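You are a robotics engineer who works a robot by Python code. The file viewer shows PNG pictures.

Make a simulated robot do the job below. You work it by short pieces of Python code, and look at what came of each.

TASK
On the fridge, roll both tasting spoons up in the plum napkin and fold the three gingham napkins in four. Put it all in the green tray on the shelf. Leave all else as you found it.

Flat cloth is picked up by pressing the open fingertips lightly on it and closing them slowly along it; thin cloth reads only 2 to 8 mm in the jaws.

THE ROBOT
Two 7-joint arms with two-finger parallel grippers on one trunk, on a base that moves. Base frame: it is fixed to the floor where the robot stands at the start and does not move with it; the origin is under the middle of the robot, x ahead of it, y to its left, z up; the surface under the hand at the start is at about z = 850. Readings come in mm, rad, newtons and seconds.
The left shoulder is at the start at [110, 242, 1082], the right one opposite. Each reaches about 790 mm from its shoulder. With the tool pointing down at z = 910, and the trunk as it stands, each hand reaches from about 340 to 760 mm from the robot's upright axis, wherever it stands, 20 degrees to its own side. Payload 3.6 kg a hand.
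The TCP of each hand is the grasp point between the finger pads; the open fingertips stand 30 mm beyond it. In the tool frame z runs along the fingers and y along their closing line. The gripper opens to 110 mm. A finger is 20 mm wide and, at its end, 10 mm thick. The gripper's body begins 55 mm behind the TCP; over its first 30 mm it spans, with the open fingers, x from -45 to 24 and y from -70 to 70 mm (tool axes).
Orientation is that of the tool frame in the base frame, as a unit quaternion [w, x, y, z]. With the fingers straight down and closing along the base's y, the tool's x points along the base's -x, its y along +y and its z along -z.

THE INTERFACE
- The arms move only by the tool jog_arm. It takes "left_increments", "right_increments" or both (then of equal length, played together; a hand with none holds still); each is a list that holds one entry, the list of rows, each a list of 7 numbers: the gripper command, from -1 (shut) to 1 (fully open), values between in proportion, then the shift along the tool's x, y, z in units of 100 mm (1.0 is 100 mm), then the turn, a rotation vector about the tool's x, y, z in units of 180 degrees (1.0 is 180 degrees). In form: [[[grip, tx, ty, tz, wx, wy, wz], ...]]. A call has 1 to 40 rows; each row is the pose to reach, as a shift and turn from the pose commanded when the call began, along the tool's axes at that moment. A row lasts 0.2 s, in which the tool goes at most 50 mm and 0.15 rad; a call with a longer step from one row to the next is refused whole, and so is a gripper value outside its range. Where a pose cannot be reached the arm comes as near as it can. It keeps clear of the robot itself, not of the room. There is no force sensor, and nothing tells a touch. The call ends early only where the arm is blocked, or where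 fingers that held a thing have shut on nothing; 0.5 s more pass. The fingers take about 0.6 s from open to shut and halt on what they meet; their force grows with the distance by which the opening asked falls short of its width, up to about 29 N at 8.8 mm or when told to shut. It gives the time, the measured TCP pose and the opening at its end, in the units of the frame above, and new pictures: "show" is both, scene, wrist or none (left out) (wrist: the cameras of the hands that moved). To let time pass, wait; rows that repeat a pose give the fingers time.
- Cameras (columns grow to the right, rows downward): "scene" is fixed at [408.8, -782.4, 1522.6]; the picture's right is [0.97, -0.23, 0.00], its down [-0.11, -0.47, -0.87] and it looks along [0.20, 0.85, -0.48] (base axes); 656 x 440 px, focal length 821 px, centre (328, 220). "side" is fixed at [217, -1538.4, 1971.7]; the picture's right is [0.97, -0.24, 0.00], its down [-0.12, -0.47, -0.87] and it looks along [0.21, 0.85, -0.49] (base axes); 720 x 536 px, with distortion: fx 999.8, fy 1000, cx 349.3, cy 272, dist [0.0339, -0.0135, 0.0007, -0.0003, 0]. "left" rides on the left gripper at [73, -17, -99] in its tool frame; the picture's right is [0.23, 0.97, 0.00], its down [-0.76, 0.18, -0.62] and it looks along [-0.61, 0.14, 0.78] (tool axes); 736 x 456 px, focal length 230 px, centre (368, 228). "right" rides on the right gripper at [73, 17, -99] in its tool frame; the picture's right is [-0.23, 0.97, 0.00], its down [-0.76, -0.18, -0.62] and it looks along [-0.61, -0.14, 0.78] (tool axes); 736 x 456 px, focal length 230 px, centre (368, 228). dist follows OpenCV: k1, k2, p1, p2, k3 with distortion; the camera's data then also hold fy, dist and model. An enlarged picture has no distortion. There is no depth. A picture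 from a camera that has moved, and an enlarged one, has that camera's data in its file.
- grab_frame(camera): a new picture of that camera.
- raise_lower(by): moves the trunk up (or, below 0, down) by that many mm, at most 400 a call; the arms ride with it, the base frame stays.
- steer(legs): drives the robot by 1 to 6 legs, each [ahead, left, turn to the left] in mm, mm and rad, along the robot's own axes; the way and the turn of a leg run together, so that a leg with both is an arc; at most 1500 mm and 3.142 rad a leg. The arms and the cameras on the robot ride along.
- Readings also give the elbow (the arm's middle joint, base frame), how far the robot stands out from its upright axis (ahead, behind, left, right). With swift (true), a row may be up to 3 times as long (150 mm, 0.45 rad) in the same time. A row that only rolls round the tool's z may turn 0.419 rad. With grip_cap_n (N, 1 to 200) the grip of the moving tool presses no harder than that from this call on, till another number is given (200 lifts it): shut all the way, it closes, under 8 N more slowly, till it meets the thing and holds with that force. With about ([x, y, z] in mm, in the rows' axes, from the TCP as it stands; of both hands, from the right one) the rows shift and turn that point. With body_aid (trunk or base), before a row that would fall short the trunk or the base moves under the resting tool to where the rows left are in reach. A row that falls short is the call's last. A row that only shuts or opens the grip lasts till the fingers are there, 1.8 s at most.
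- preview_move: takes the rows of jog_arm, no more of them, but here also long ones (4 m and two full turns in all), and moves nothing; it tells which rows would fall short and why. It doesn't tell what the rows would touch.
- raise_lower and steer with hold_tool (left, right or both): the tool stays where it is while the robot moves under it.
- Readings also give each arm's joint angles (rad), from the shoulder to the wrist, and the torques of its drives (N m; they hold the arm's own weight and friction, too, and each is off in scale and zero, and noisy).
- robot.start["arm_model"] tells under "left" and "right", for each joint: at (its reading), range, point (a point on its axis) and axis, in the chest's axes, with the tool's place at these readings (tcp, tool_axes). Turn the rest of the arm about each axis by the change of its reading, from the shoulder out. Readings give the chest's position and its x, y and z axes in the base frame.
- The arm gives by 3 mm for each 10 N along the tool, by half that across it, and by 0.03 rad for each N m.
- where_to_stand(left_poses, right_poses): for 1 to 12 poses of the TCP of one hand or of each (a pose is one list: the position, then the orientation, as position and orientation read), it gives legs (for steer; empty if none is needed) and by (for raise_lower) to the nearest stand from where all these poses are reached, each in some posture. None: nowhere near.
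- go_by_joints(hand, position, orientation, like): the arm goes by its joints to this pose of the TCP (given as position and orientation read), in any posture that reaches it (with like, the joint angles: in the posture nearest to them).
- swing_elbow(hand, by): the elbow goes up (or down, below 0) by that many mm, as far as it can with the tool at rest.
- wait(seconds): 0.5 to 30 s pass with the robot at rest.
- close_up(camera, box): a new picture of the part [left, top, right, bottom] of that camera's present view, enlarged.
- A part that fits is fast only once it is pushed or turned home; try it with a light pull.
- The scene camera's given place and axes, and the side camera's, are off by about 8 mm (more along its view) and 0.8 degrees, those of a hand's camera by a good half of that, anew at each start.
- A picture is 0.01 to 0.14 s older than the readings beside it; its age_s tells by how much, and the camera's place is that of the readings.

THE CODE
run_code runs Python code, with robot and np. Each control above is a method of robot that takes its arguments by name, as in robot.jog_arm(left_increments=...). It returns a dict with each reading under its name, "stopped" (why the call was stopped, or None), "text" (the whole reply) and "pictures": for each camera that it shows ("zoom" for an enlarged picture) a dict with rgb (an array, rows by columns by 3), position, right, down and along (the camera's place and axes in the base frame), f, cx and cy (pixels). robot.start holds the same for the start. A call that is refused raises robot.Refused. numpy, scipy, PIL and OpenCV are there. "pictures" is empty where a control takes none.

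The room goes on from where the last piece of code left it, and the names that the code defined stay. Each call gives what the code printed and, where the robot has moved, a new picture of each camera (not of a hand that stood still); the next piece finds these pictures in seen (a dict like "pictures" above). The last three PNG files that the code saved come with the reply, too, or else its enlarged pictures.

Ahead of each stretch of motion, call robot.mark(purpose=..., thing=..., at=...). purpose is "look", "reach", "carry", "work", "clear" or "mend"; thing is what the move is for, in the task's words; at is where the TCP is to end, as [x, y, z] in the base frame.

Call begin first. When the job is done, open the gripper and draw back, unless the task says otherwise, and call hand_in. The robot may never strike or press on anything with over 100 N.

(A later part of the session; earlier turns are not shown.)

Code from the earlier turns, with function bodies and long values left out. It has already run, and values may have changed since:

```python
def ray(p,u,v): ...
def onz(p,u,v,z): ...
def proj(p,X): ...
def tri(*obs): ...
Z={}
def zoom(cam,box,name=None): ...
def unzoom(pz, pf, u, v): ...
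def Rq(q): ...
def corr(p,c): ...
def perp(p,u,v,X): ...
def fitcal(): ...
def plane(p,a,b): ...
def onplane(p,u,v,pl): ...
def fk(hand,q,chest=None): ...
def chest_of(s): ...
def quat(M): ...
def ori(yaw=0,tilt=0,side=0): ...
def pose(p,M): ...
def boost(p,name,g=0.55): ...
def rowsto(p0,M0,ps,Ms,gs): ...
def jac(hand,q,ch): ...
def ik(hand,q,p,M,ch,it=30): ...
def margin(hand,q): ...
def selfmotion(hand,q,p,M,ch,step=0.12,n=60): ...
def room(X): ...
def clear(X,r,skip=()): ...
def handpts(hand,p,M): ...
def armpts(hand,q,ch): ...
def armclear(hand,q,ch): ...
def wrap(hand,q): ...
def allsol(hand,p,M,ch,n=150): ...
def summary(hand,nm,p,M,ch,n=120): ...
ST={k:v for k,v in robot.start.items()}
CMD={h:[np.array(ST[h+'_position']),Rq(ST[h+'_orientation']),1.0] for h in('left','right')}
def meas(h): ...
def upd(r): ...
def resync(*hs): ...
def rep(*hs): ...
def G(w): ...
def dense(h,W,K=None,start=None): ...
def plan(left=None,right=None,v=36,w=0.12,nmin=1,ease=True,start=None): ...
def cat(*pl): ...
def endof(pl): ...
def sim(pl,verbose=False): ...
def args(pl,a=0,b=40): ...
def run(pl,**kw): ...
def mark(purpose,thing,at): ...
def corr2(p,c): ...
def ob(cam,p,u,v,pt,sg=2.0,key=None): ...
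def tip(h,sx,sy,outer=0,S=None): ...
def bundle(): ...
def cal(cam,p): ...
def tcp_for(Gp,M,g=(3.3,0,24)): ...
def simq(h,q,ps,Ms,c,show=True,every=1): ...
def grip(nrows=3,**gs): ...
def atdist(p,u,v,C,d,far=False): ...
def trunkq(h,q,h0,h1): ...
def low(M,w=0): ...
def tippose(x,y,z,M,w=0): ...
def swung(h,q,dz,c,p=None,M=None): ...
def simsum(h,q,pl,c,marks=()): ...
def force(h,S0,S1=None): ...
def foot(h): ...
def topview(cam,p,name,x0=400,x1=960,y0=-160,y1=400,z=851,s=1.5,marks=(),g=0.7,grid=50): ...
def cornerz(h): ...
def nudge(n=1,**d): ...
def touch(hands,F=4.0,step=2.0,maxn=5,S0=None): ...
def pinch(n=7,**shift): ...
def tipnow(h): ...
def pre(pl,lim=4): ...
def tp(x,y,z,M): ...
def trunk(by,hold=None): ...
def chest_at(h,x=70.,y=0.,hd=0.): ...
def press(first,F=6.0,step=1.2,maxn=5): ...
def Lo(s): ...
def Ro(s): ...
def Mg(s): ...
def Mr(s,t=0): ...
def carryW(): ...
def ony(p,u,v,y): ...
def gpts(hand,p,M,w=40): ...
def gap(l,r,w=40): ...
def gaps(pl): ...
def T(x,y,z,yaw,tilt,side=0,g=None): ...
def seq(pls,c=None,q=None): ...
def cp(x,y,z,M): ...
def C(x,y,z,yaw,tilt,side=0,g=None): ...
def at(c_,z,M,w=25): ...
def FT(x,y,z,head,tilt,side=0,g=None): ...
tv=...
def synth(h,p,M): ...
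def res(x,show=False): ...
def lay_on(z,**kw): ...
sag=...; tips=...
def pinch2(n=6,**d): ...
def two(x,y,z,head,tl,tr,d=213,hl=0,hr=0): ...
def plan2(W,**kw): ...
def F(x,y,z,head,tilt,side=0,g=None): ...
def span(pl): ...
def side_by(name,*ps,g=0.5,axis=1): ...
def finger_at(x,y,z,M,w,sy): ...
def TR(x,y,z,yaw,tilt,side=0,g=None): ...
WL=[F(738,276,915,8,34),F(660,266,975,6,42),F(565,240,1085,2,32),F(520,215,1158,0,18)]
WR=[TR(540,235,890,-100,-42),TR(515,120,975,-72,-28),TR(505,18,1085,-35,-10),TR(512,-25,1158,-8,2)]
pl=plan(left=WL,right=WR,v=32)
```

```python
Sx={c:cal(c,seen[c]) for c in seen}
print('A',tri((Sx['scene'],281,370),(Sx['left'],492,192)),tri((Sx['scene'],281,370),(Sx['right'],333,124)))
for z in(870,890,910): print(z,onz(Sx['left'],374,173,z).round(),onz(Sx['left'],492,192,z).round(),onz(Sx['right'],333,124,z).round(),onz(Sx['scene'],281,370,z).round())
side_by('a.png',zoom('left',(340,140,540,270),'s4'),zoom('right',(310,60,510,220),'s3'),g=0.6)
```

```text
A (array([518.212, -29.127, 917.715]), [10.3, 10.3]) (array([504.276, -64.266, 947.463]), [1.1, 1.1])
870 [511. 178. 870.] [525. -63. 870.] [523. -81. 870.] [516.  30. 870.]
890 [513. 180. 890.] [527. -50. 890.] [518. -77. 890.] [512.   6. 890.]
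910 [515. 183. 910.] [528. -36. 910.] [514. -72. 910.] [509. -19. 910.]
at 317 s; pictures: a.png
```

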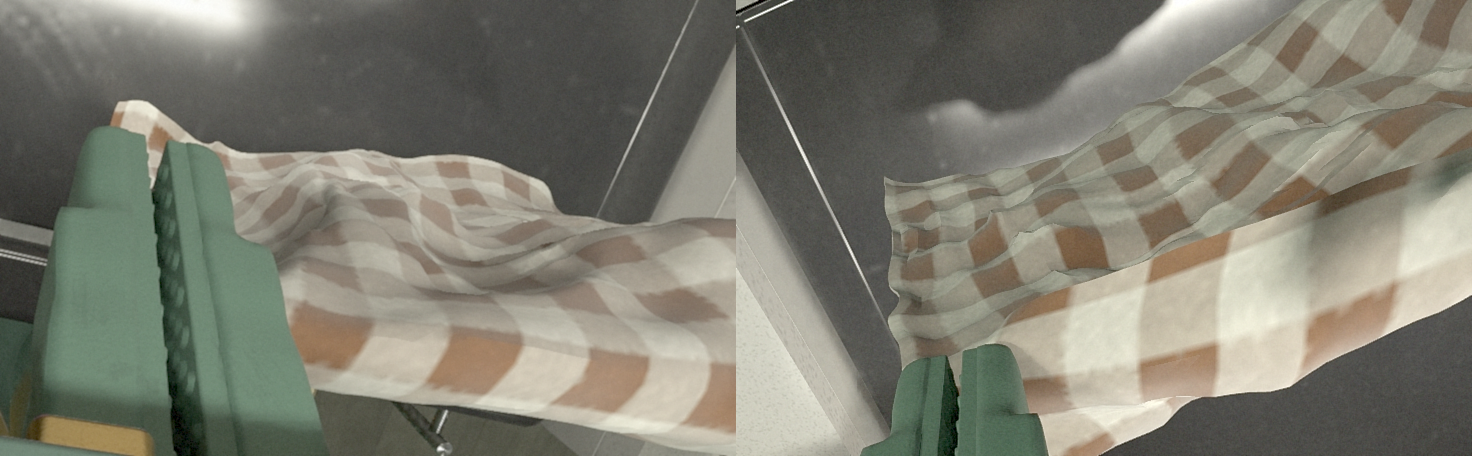

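```python
WL=[F(528,232,1122,0,22),F(575,238,1078,0,36),F(692,238,985,0,46)]
WR=[TR(526,-6,1092,-8,2),TR(575,0,1042,-8,10),TR(692,0,948,-8,31)]
pl=plan(left=WL,right=WR,v=26,w=0.1); print(span(pl),gaps(pl))
if pre(pl):
    mark('work','brown gingham napkin',pl['left'][0][-1]); run(pl)
    tv(460,760,-100,280,s=1.9,z=852,name='b.png')
    side_by('a.png',zoom('scene',(230,220,450,410),'s1'),g=0.55)
```

```text
[240, 240, 240, 240, 241, 241, 241, 241, 241, 241, 241, 241, 241] 86.5
sim left 13 margin (0.31, 4, 5) {'shelf': (-11, 11), 'wallL': (31, 5), 'trF': (17, 11), 'trR': (35, 11)} end q [ 1.71  0.85 -1.77  1.84  1.08 -1.21 -1.53] elb [ 361.  458. 1200.]
sim right 13 margin (0.4, 2, 12) {'shelf': (22, 8)} end q [ 1.89 -0.   -2.1   1.3  -2.17  1.25 -1.89] elb [ 443. -216. 1246.]
NOT RUN
at 317 s; pictures: scene, side
```

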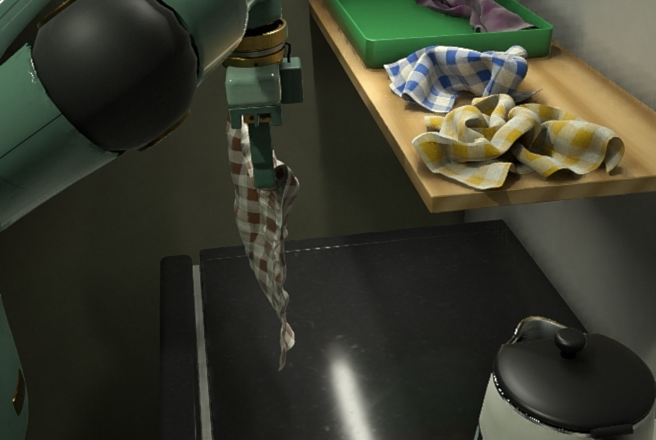

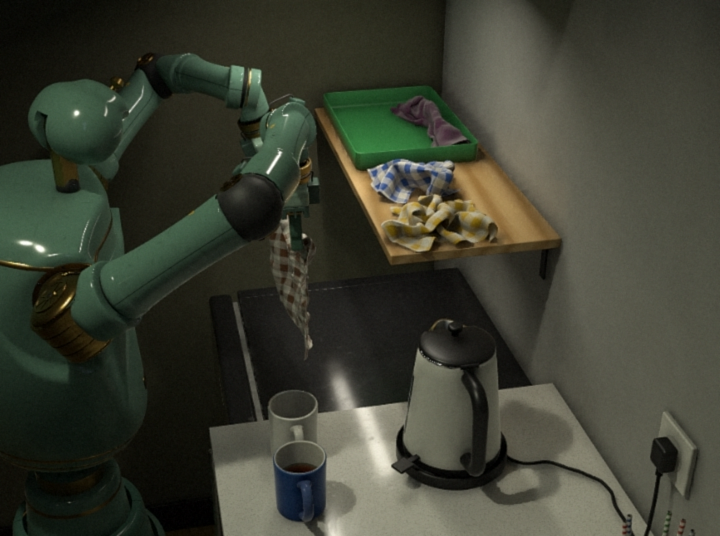

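```python
WL=[F(495,230,1126,0,18),F(540,236,1080,0,32),F(655,236,985,0,48)]
WR=[TR(492,-8,1096,-8,-4),TR(540,-2,1044,-8,4),TR(655,-2,948,-8,23)]
pl=plan(left=WL,right=WR,v=26,w=0.1); print(span(pl),gaps(pl))
if pre(pl):
    mark('work','brown gingham napkin',pl['left'][0][-1]); run(pl)
    tv(430,730,-100,280,s=1.9,z=852,name='b.png')
    side_by('a.png',zoom('scene',(200,220,420,410),'s1'),g=0.55)
```

```text
[240, 239, 240, 240, 241, 241, 241, 241, 241, 241, 241, 241, 241] 88.1
sim left 13 margin (0.24, 4, 5) {'shelf': (16, 12), 'wallL': (27, 5)} end q [ 1.72  0.92 -1.8   2.02  1.   -1.28 -1.38] elb [ 345.  474. 1200.]
sim right 13 margin (0.45, 2, 12) {'shelf': (31, 12)} end q [ 1.91  0.05 -2.06  1.39 -2.06  1.3  -1.96] elb [ 443. -230. 1255.]
left p [ 639.4  232.9 1011. ] err [ 0.  -3.1 -1.5] rot 0.007 w 2.3 q [ 1.7   0.92 -1.79  2.01  0.98 -1.29 -1.36] elb [ 346.  472. 1199.] ('shelf', 18)
right p [634.    2.8 971.6] err [-0.3  1.9 -0.1] rot 0.013 w 1.7 q [ 1.9   0.04 -2.06  1.38 -2.06  1.3  -1.96] elb [ 442. -229. 1256.] ('shelf', 32)
t 319.7 chest [113.9, 0.0, 1208.8] base [70.2, -1.0, 0.0]
at 320 s; pictures: scene, right, left, side, b.png, a.png
```

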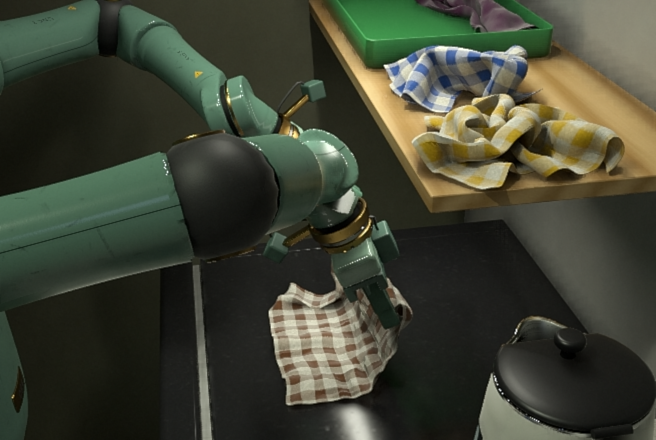

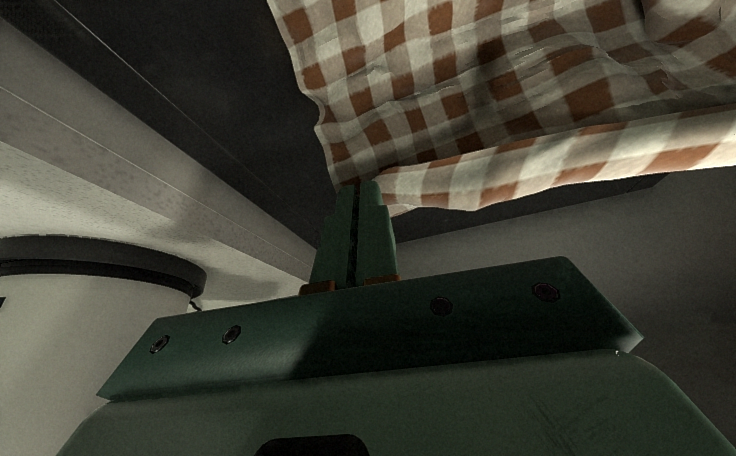

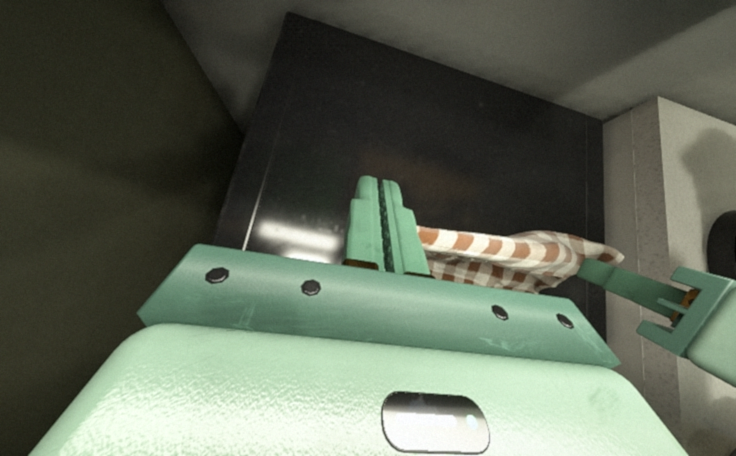

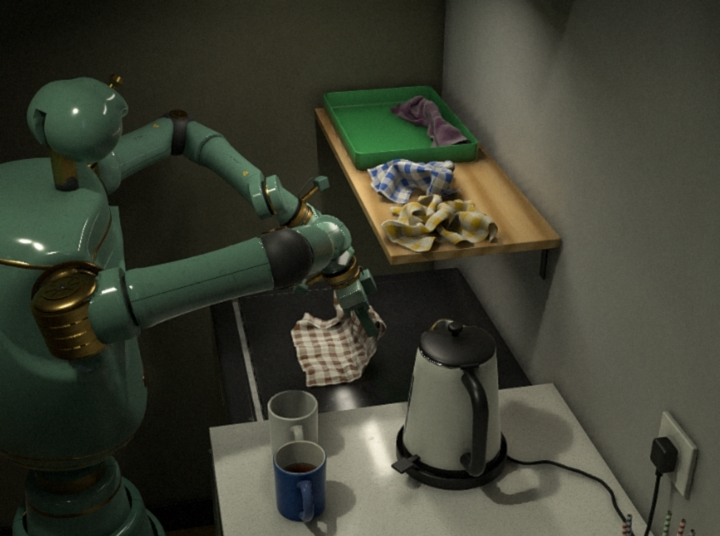

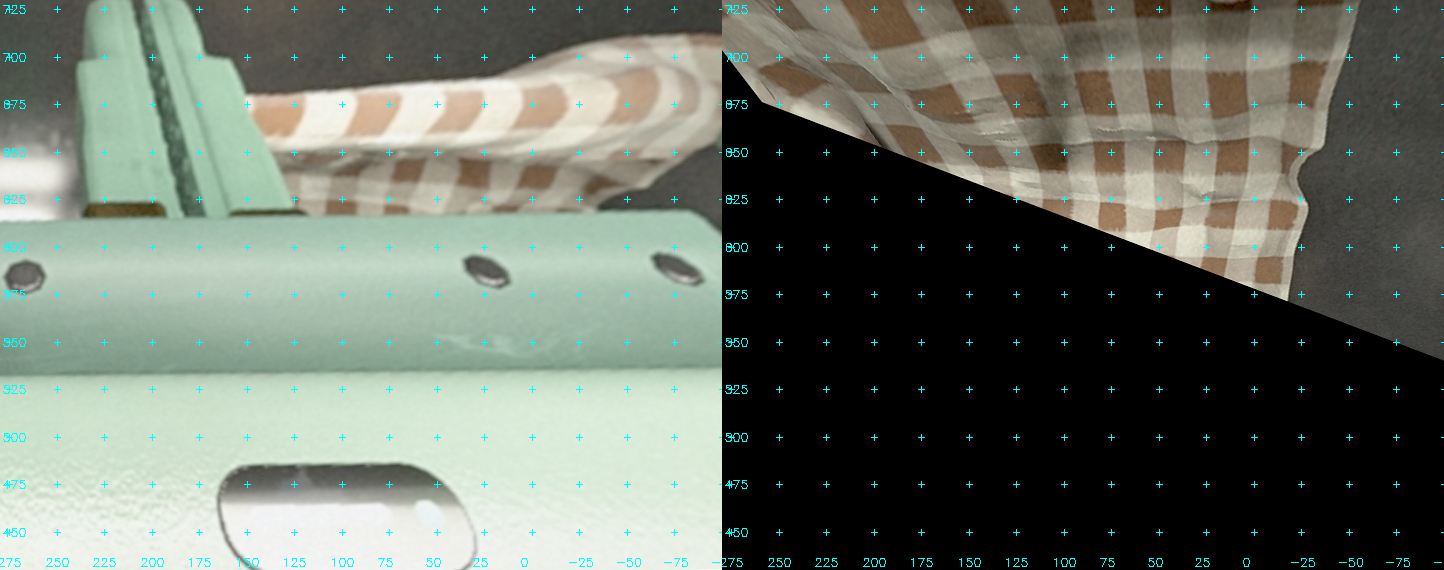

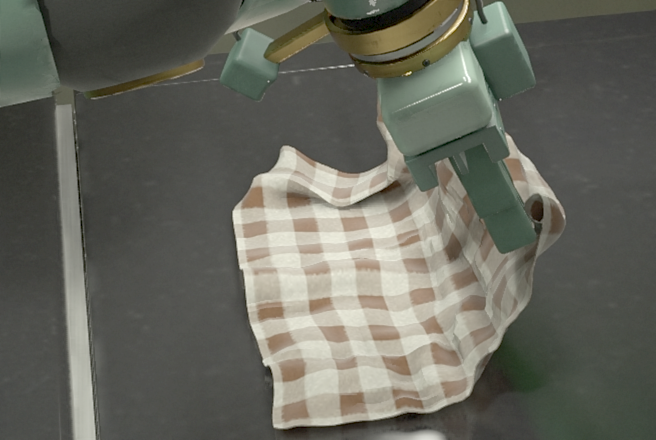

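```python
topview('scene',Z['s1'],'b.png',470,720,-70,290,z=851,s=2.6,grid=25,g=0.6)
side_by('a.png',zoom('scene',(260,265,360,335),'s2'),zoom('side',(280,290,360,350),'s0'),g=0.55)
```

```text
at 320 s; pictures: b.png, a.png
```

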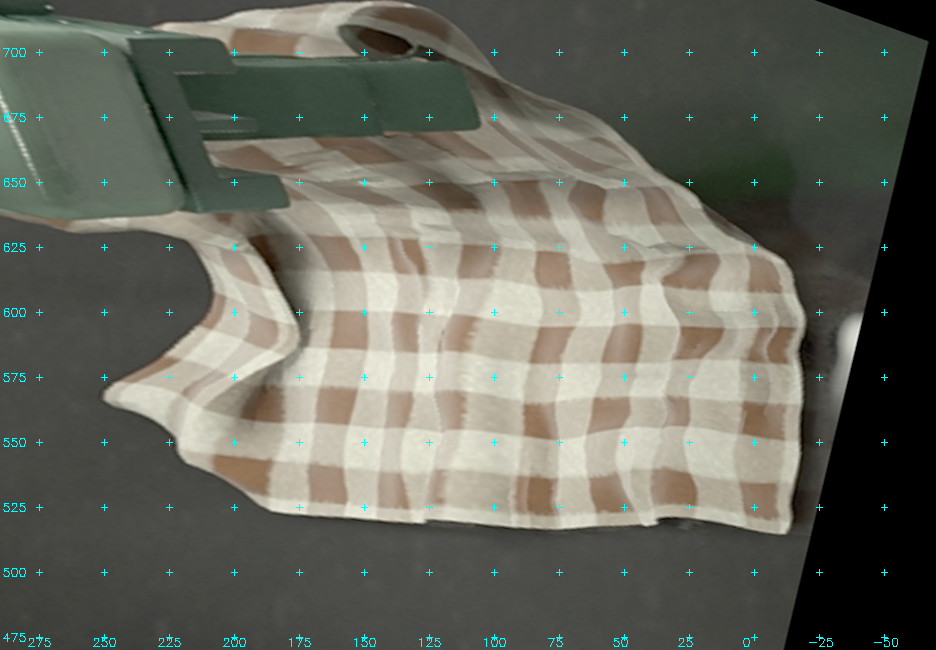

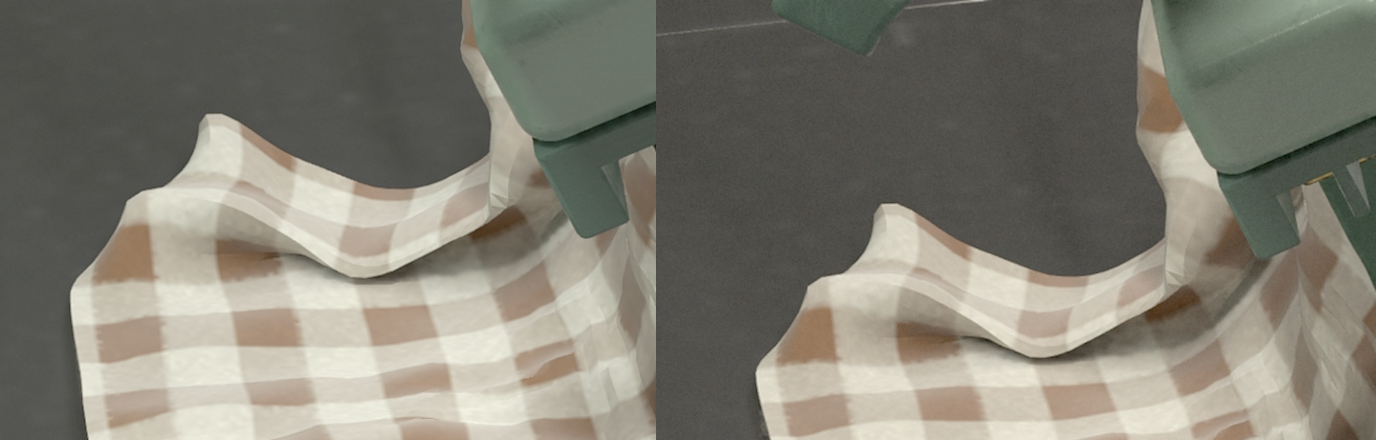

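```python
WL=[F(625,238,982,0,32),F(585,240,962,0,12)]
WR=[TR(625,6,950,-8,10),TR(592,11,941,-8,-10)]
pl=plan(left=WL,right=WR,v=22,w=0.11); print(span(pl),gaps(pl))
if pre(pl):
    mark('work','brown gingham napkin',pl['left'][0][-1]); run(pl)
    tv(460,700,-70,310,s=1.9,z=852,name='b.png')
    side_by('a.png',zoom('scene',(230,250,400,410),'s1'),zoom('left',(290,150,490,290),'s4'),g=0.55)
```

```text
[239, 237, 235, 234, 232, 231, 230, 230] 85.3
sim left 8 margin (0.51, 4, 0) {'shelf': (2, 3), 'trF': (33, 3)} end q [ 1.84  0.84 -1.85  1.81  1.88 -1.5  -1.71] elb [ 362.  454. 1232.]
sim right 8 margin (0.39, 2, 7) {'shelf': (-29, 7)} end q [ 1.81 -0.01 -1.96  1.05 -1.6   1.64 -2.54] elb [ 444. -212. 1230.]
NOT RUN
at 320 s; pictures: scene, side
```

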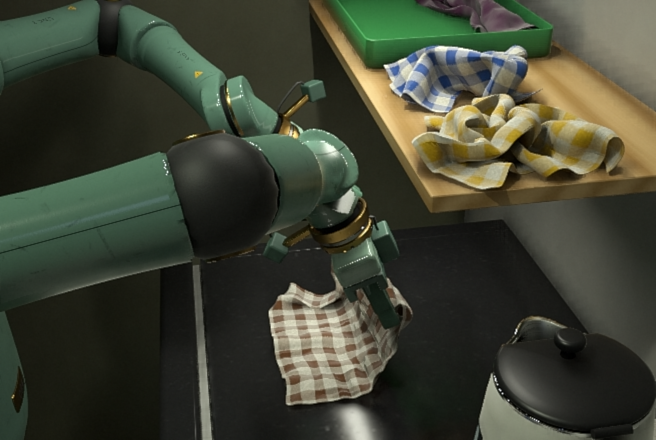

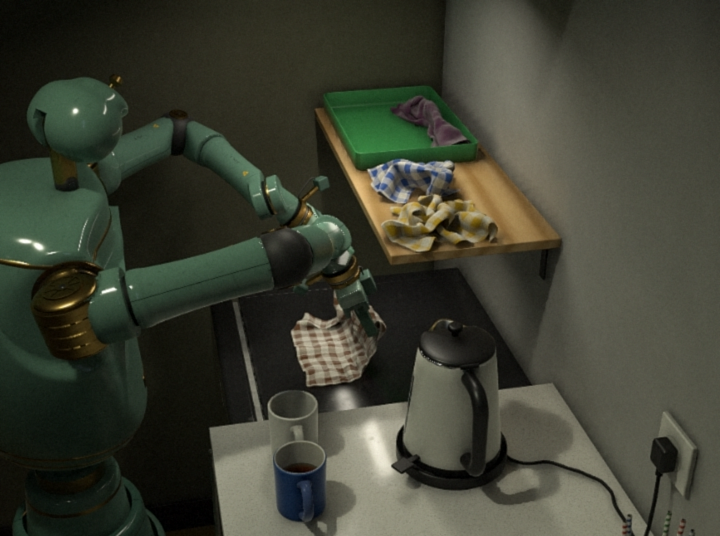

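```python
WL=[F(622,238,978,0,40),F(582,240,958,0,20)]
WR=[TR(622,6,948,-8,14),TR(586,11,938,-8,2)]
pl=plan(left=WL,right=WR,v=22,w=0.11); print(span(pl),gaps(pl))
if pre(pl):
    mark('work','brown gingham napkin',pl['left'][0][-1]); run(pl)
    tv(460,700,-70,310,s=1.9,z=852,name='b.png')
    side_by('a.png',zoom('scene',(230,250,400,410),'s1'),zoom('left',(290,150,490,290),'s4'),g=0.55)
```

```text
[238, 234, 233, 231, 230, 230, 230] 84.3
sim left 7 margin (0.45, 4, 1) {'shelf': (21, 0), 'wallL': (44, 2)} end q [ 1.81  0.9  -1.84  1.95  1.66 -1.44 -1.6 ] elb [ 348.  469. 1224.]
sim right 7 margin (0.45, 2, 0) {'shelf': (22, 6)} end q [ 1.86  0.06 -1.97  1.34 -1.77  1.46 -2.2 ] elb [ 444. -233. 1245.]
left p [581.2 239.1 987.7] err [ 0.1 -0.9 -1.9] rot 0.007 w 2.0 q [ 1.84  0.9  -1.86  1.96  1.66 -1.43 -1.58] elb [ 349.  469. 1224.] ('shelf', 33)
right p [574.9  12.5 965.6] err [-0.2 -0.  -2. ] rot 0.006 w 1.7 q [ 1.87  0.06 -1.97  1.36 -1.77  1.45 -2.19] elb [ 445. -234. 1244.] ('shelf', 24)
t 321.6 chest [115.1, 0.1, 1204.7] base [70.2, -1.0, 0.0]
at 322 s; pictures: scene, right, left, side, b.png, a.png
```

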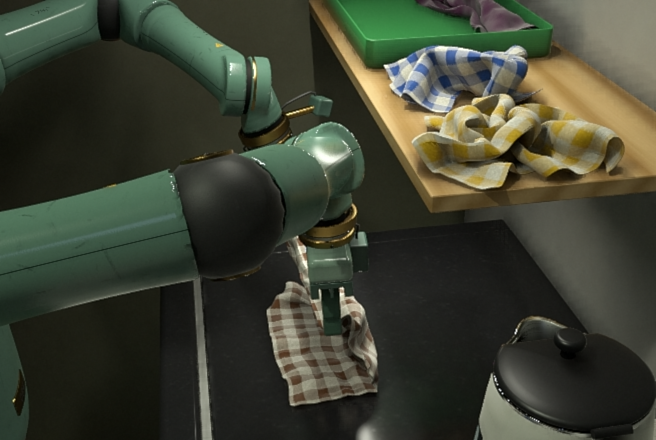

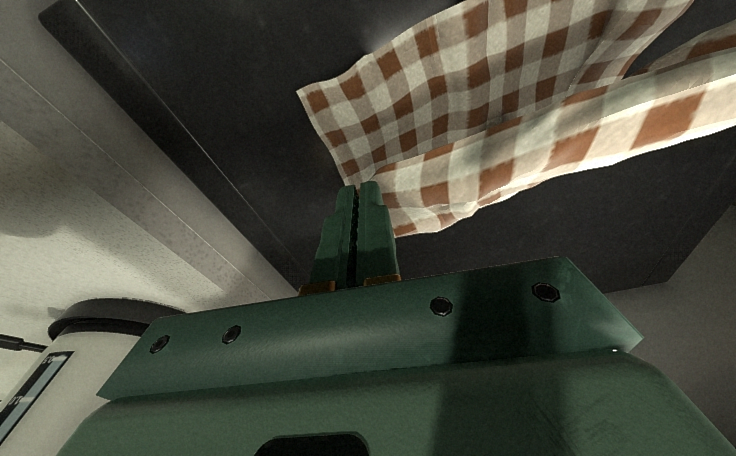

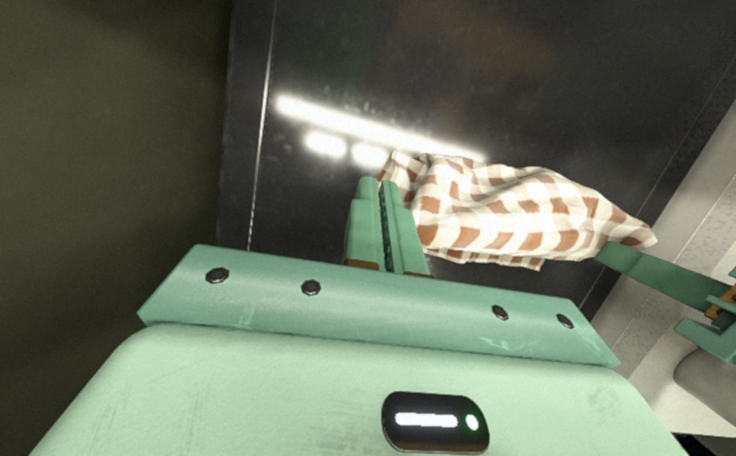

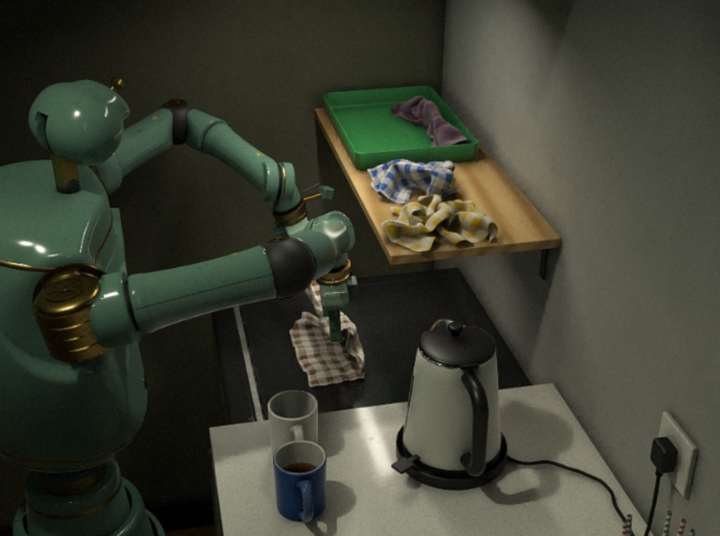

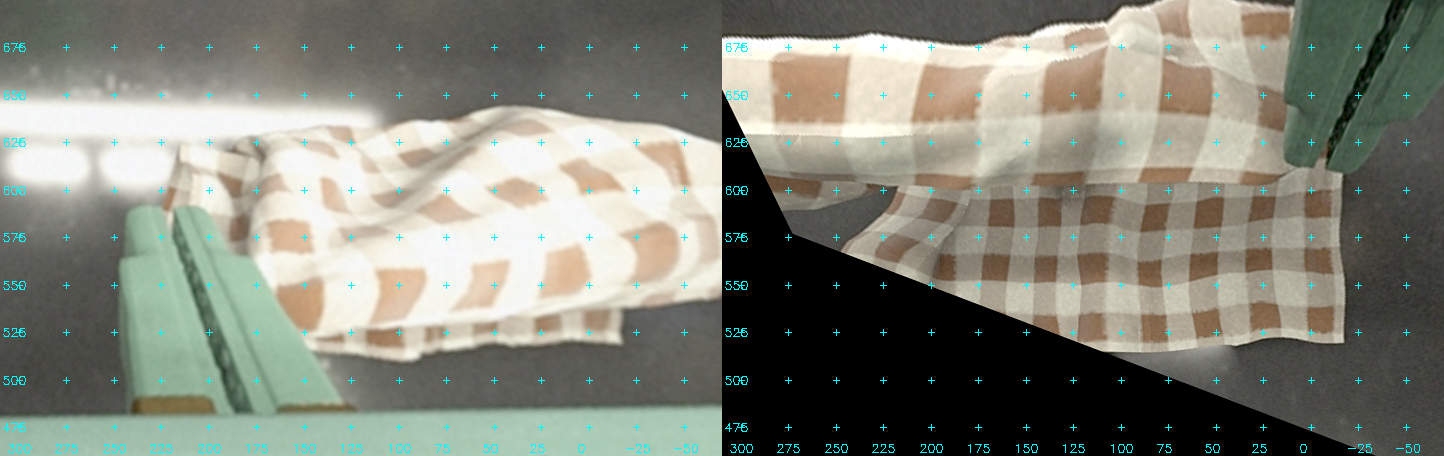

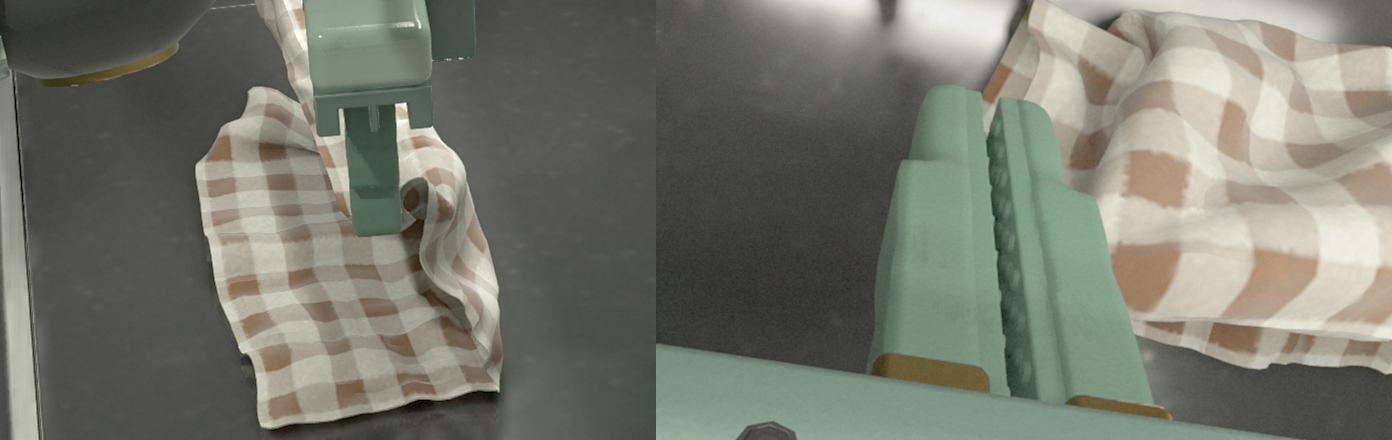

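```python
WL=[F(650,240,945,0,36),F(712,240,920,0,40)]
WR=[TR(650,12,922,-8,18),TR(712,12,888,-8,28)]
pl=plan(left=WL,right=WR,v=24,w=0.11); print(span(pl),gaps(pl))
if pre(pl):
    mark('mend','brown gingham napkin',pl['left'][0][-1]); run(pl)
    side_by('a.png',zoom('scene',(250,250,450,410),'s1'),g=0.55)
    topview('scene',Z['s1'],'b.png',490,760,-70,290,z=851,s=2.6,grid=25,g=0.6)
```

```text
[230, 229, 229, 229, 230, 230, 230] 77.2
sim left 7 margin (0.56, 4, 0) {'shelf': (29, 1)} end q [ 1.64  0.75 -1.82  1.62  1.12 -1.07 -1.65] elb [ 381.  434. 1179.]
sim right 7 margin (0.3, 2, 6) {'shelf': (23, 0)} end q [ 1.72 -0.1  -2.12  1.01 -2.1   1.17 -2.02] elb [ 442. -185. 1194.]
left p [700.2 238.5 947.9] err [-0.2 -1.5 -1.5] rot 0.008 w 2.0 q [ 1.62  0.75 -1.8   1.62  1.11 -1.08 -1.64] elb [ 380.  434. 1176.] ('shelf', 48)
right p [689.7  15.9 908.5] err [ 0.4  0.7 -1.3] rot 0.007 w 1.7 q [ 1.73 -0.11 -2.13  1.01 -2.1   1.16 -2.01] elb [ 442. -184. 1194.] ('shelf', 43)
t 323.6 chest [115.2, 0.2, 1204.7] base [70.2, -1.0, 0.0]
at 324 s; pictures: scene, right, left, side, a.png, b.png
```

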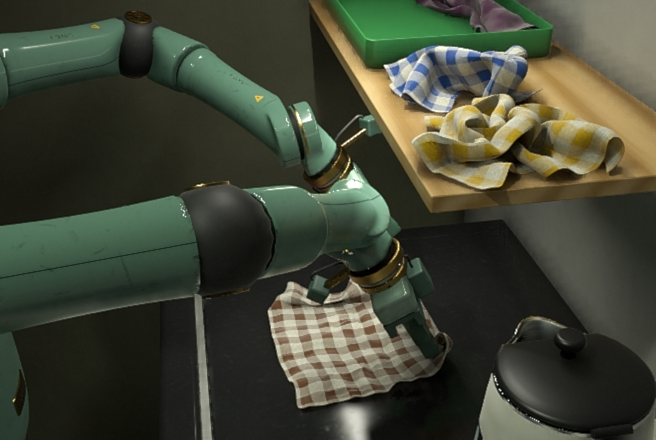

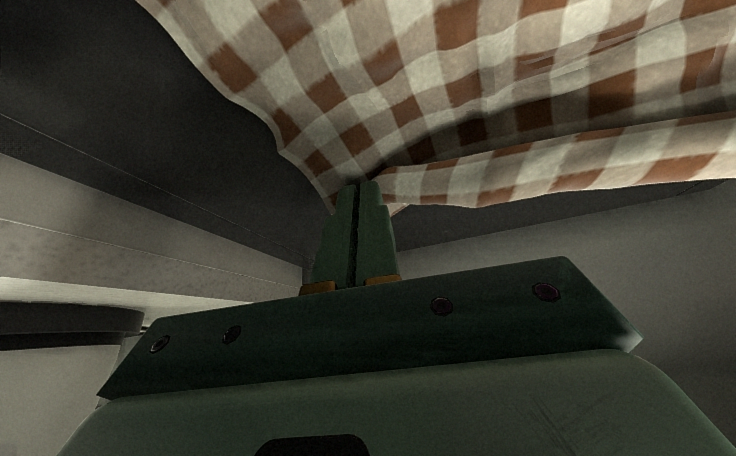

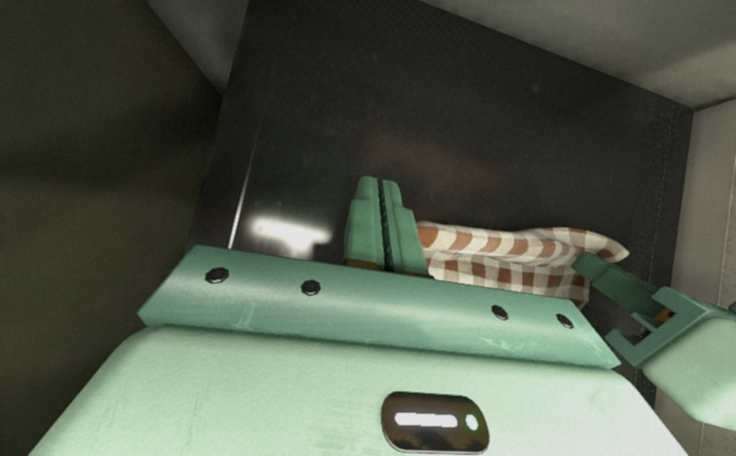

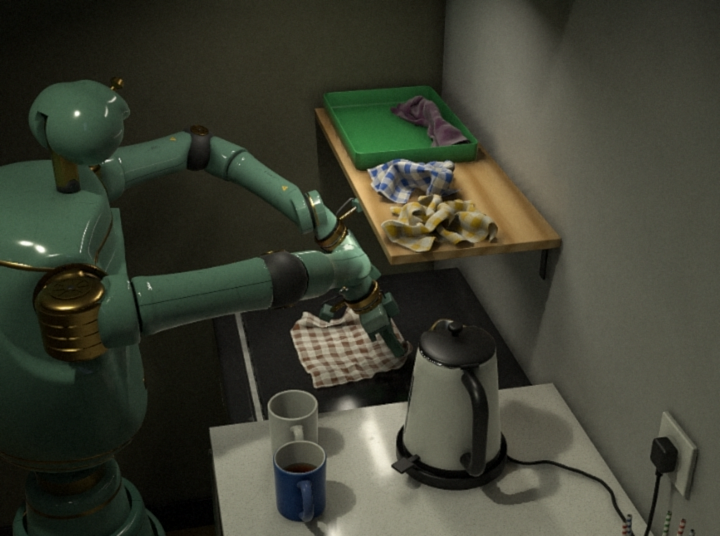

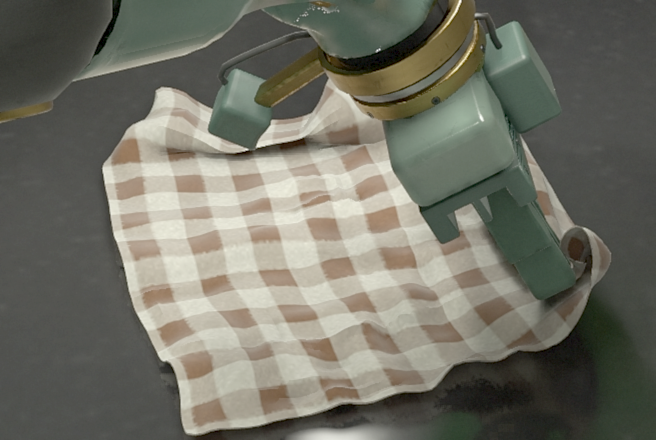

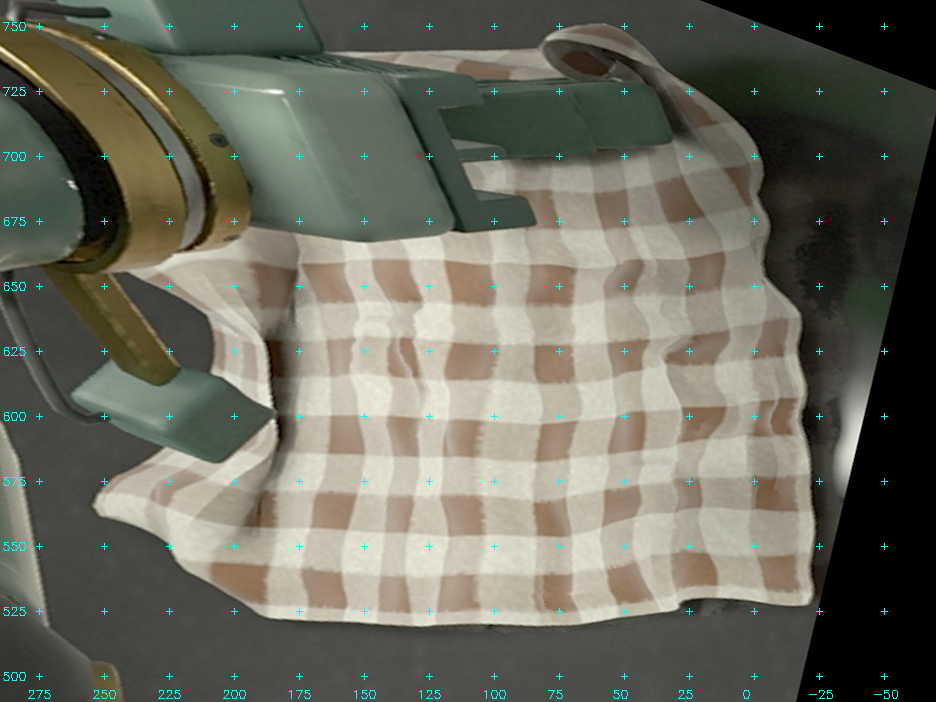

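```python
WL=[F(668,241,955,0,38),F(600,242,962,0,26),F(556,242,925,0,16),F(540,242,890,0,12)]
WR=[TR(668,12,910,-8,18),TR(610,11,908,-8,2),TR(566,10,890,-8,-14),TR(546,10,874,-8,-24)]
pl=plan(left=WL,right=WR,v=22,w=0.11); print(span(pl),gaps(pl))
if pre(pl):
    mark('work','brown gingham napkin',pl['left'][0][-1]); run(pl)
    tv(460,700,-70,310,s=1.9,z=852,name='b.png')
    side_by('a.png',zoom('scene',(230,250,420,420),'s1'),zoom('left',(250,120,500,290),'s4'),g=0.55)
```

```text
[231, 232, 233, 234, 236, 237, 237, 236, 235, 234, 233, 233] 77.6
sim left 12 margin (0.52, 4, 7) {'shelf': (18, 3)} end q [ 1.71  0.9  -1.9   1.97  1.65 -1.4  -1.6 ] elb [ 349.  470. 1195.]
sim right 12 margin (0.31, 2, 0) {'shelf': (7, 6)} end q [ 1.65 -0.03 -1.98  0.95 -1.52  1.71 -2.67] elb [ 445. -206. 1175.]
left p [543.2 240.4 919.7] err [-0.3 -1.6 -1.7] rot 0.008 w 2.0 q [ 1.72  0.9  -1.92  1.97  1.63 -1.38 -1.58] elb [ 350.  469. 1197.] ('wallL', 53)
right p [549.8   9.9 903.3] err [ 0.8  0.3 -2.2] rot 0.001 w 1.7 q [ 1.65 -0.03 -1.98  0.94 -1.52  1.71 -2.67] elb [ 444. -205. 1174.] ('shelf', 31)
t 326.5 chest [114.8, 0.1, 1205.9] base [70.2, -1.0, 0.0]
at 326 s; pictures: scene, right, left, side, b.png, a.png
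```

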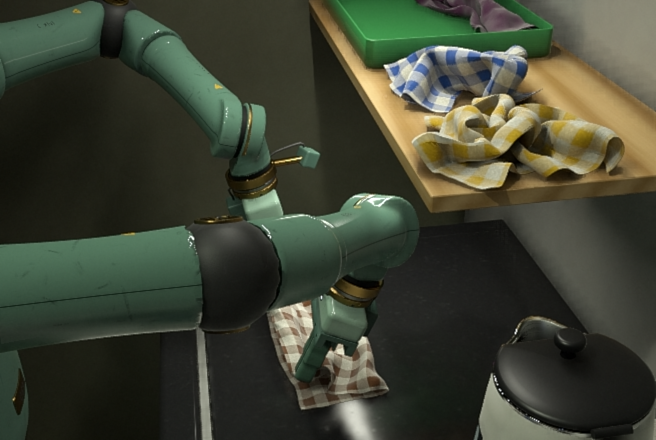

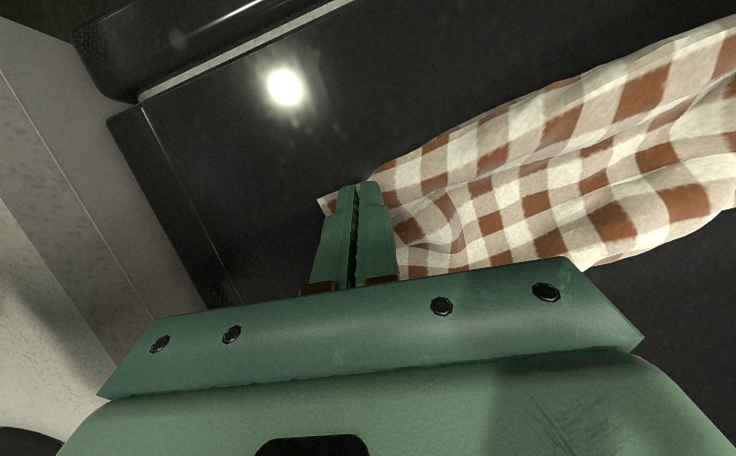

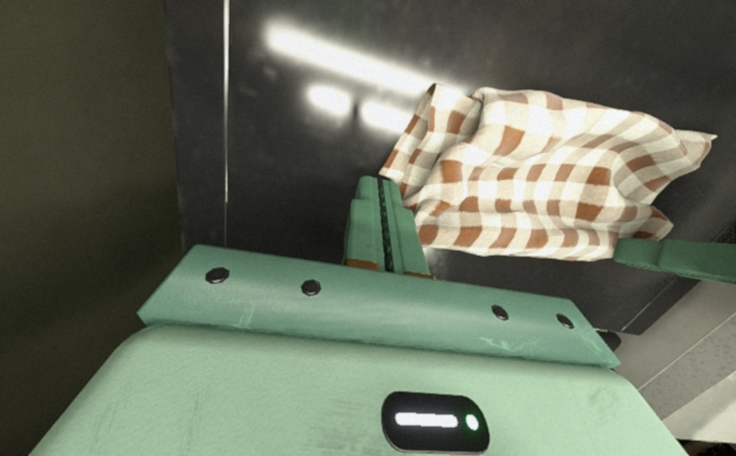

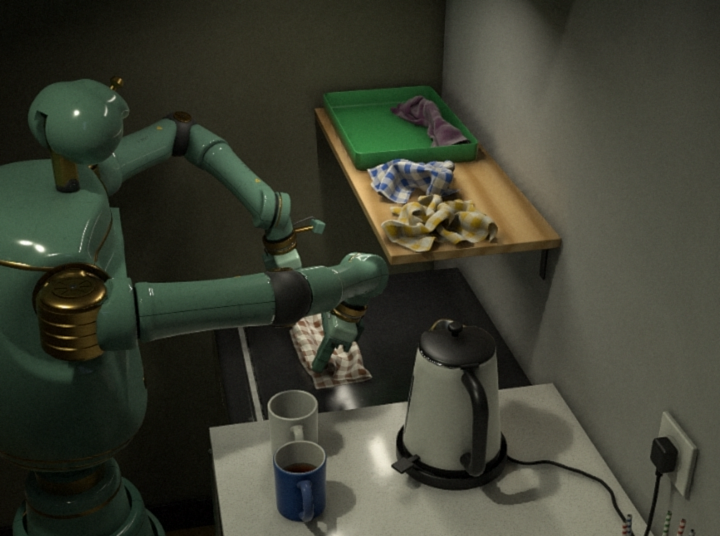

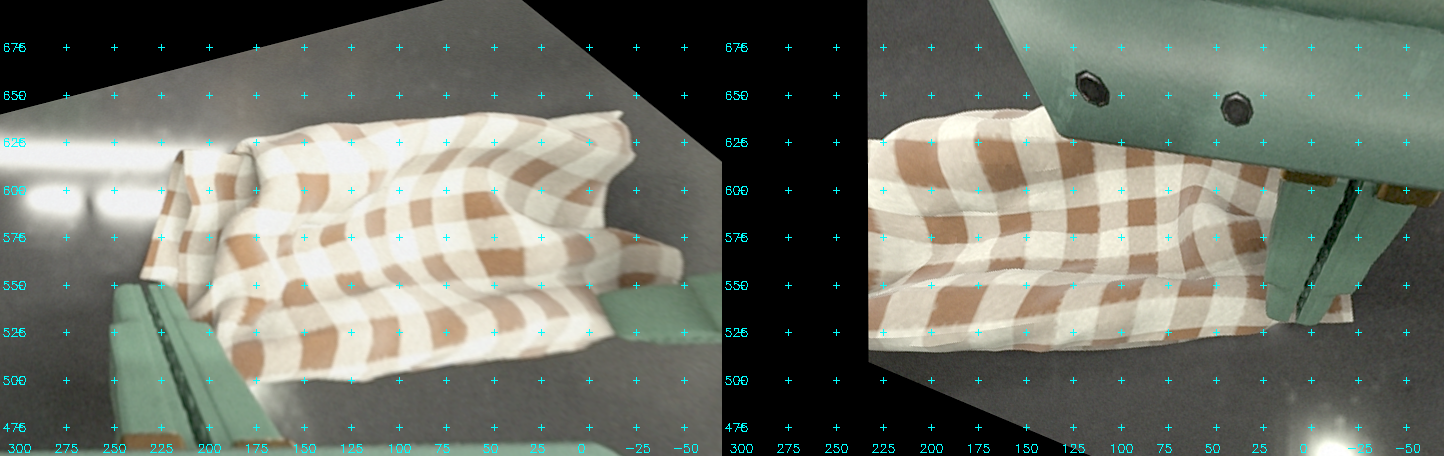

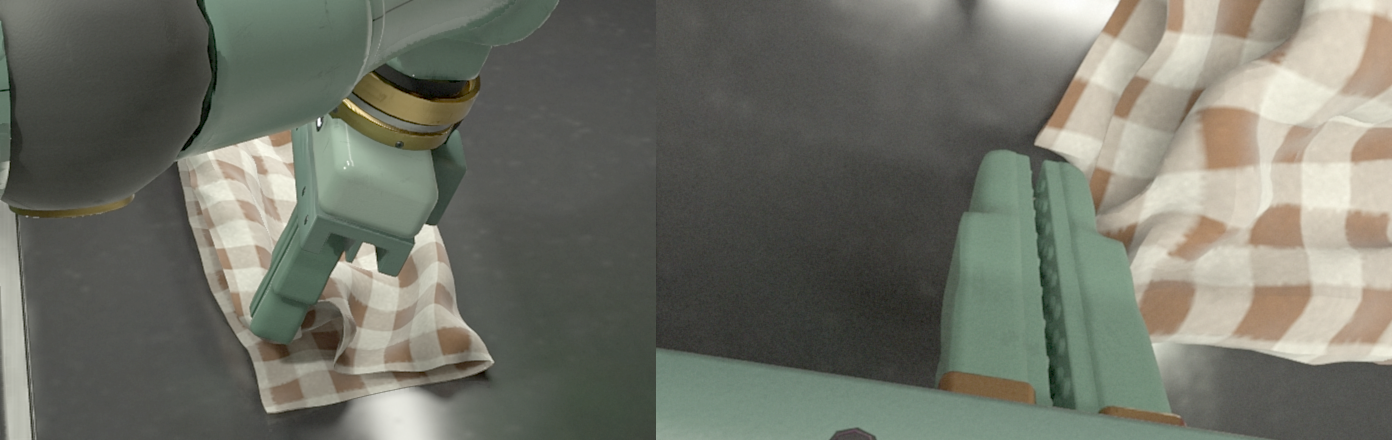

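```python
WL=[F(580,242,925,0,20),F(650,242,935,0,34),F(722,242,905,0,38)]
WR=[TR(580,11,895,-8,-6),TR(650,12,908,-8,16),TR(720,12,884,-8,28)]
po=plan(left=WL,right=WR,v=28,w=0.13)
WL=[F(668,242,912,0,32),F(600,242,912,0,22),F(552,242,893,0,14)]
WR=[TR(668,12,893,-8,16),TR(605,11,890,-8,-2),TR(556,10,876,-8,-20)]
pb=plan(left=WL,right=WR,v=22,w=0.12,start=endof(po)); pl=cat(po,pb); print(span(pl),gaps(pl))
if pre(pl):
    mark('mend','brown gingham napkin',pl['left'][0][-1]); run(pl)
    tv(460,700,-70,310,s=1.9,z=852,name='b.png')
    side_by('a.png',zoom('scene',(230,250,420,420),'s1'),zoom('left',(250,60,600,290),'s4'),g=0.55)
```

```text
[233, 233, 233, 233, 232, 232, 231, 231, 231, 231, 231, 231, 231, 231, 232, 232, 232, 233, 233, 233] 79.1
sim left 20 margin (0.55, 4, 0) {'shelf': (41, 5)} end q [ 1.72  0.89 -1.91  1.95  1.61 -1.37 -1.61] elb [ 351.  468. 1198.]
sim right 20 margin (0.27, 2, 9) {'shelf': (12, 16)} end q [ 1.67 -0.02 -1.99  0.98 -1.53  1.65 -2.61] elb [ 445. -208. 1182.]
left p [554.5 241.2 922.6] err [ 0.1 -0.8 -1.9] rot 0.006 w 2.0 q [ 1.72  0.9  -1.91  1.95  1.6  -1.36 -1.6 ] elb [ 351.  468. 1197.] ('wallL', 54)
right p [558.   10.  906.1] err [ 1.1  0.1 -1.5] rot 0.005 w 1.7 q [ 1.67 -0.02 -1.99  0.98 -1.54  1.64 -2.61] elb [ 445. -207. 1182.] ('shelf', 27)
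t 330.9 chest [114.9, -0.0, 1206.0] base [70.3, -1.0, 0.0]
at 331 s; pictures: scene, right, left, side, b.png, a.png
```

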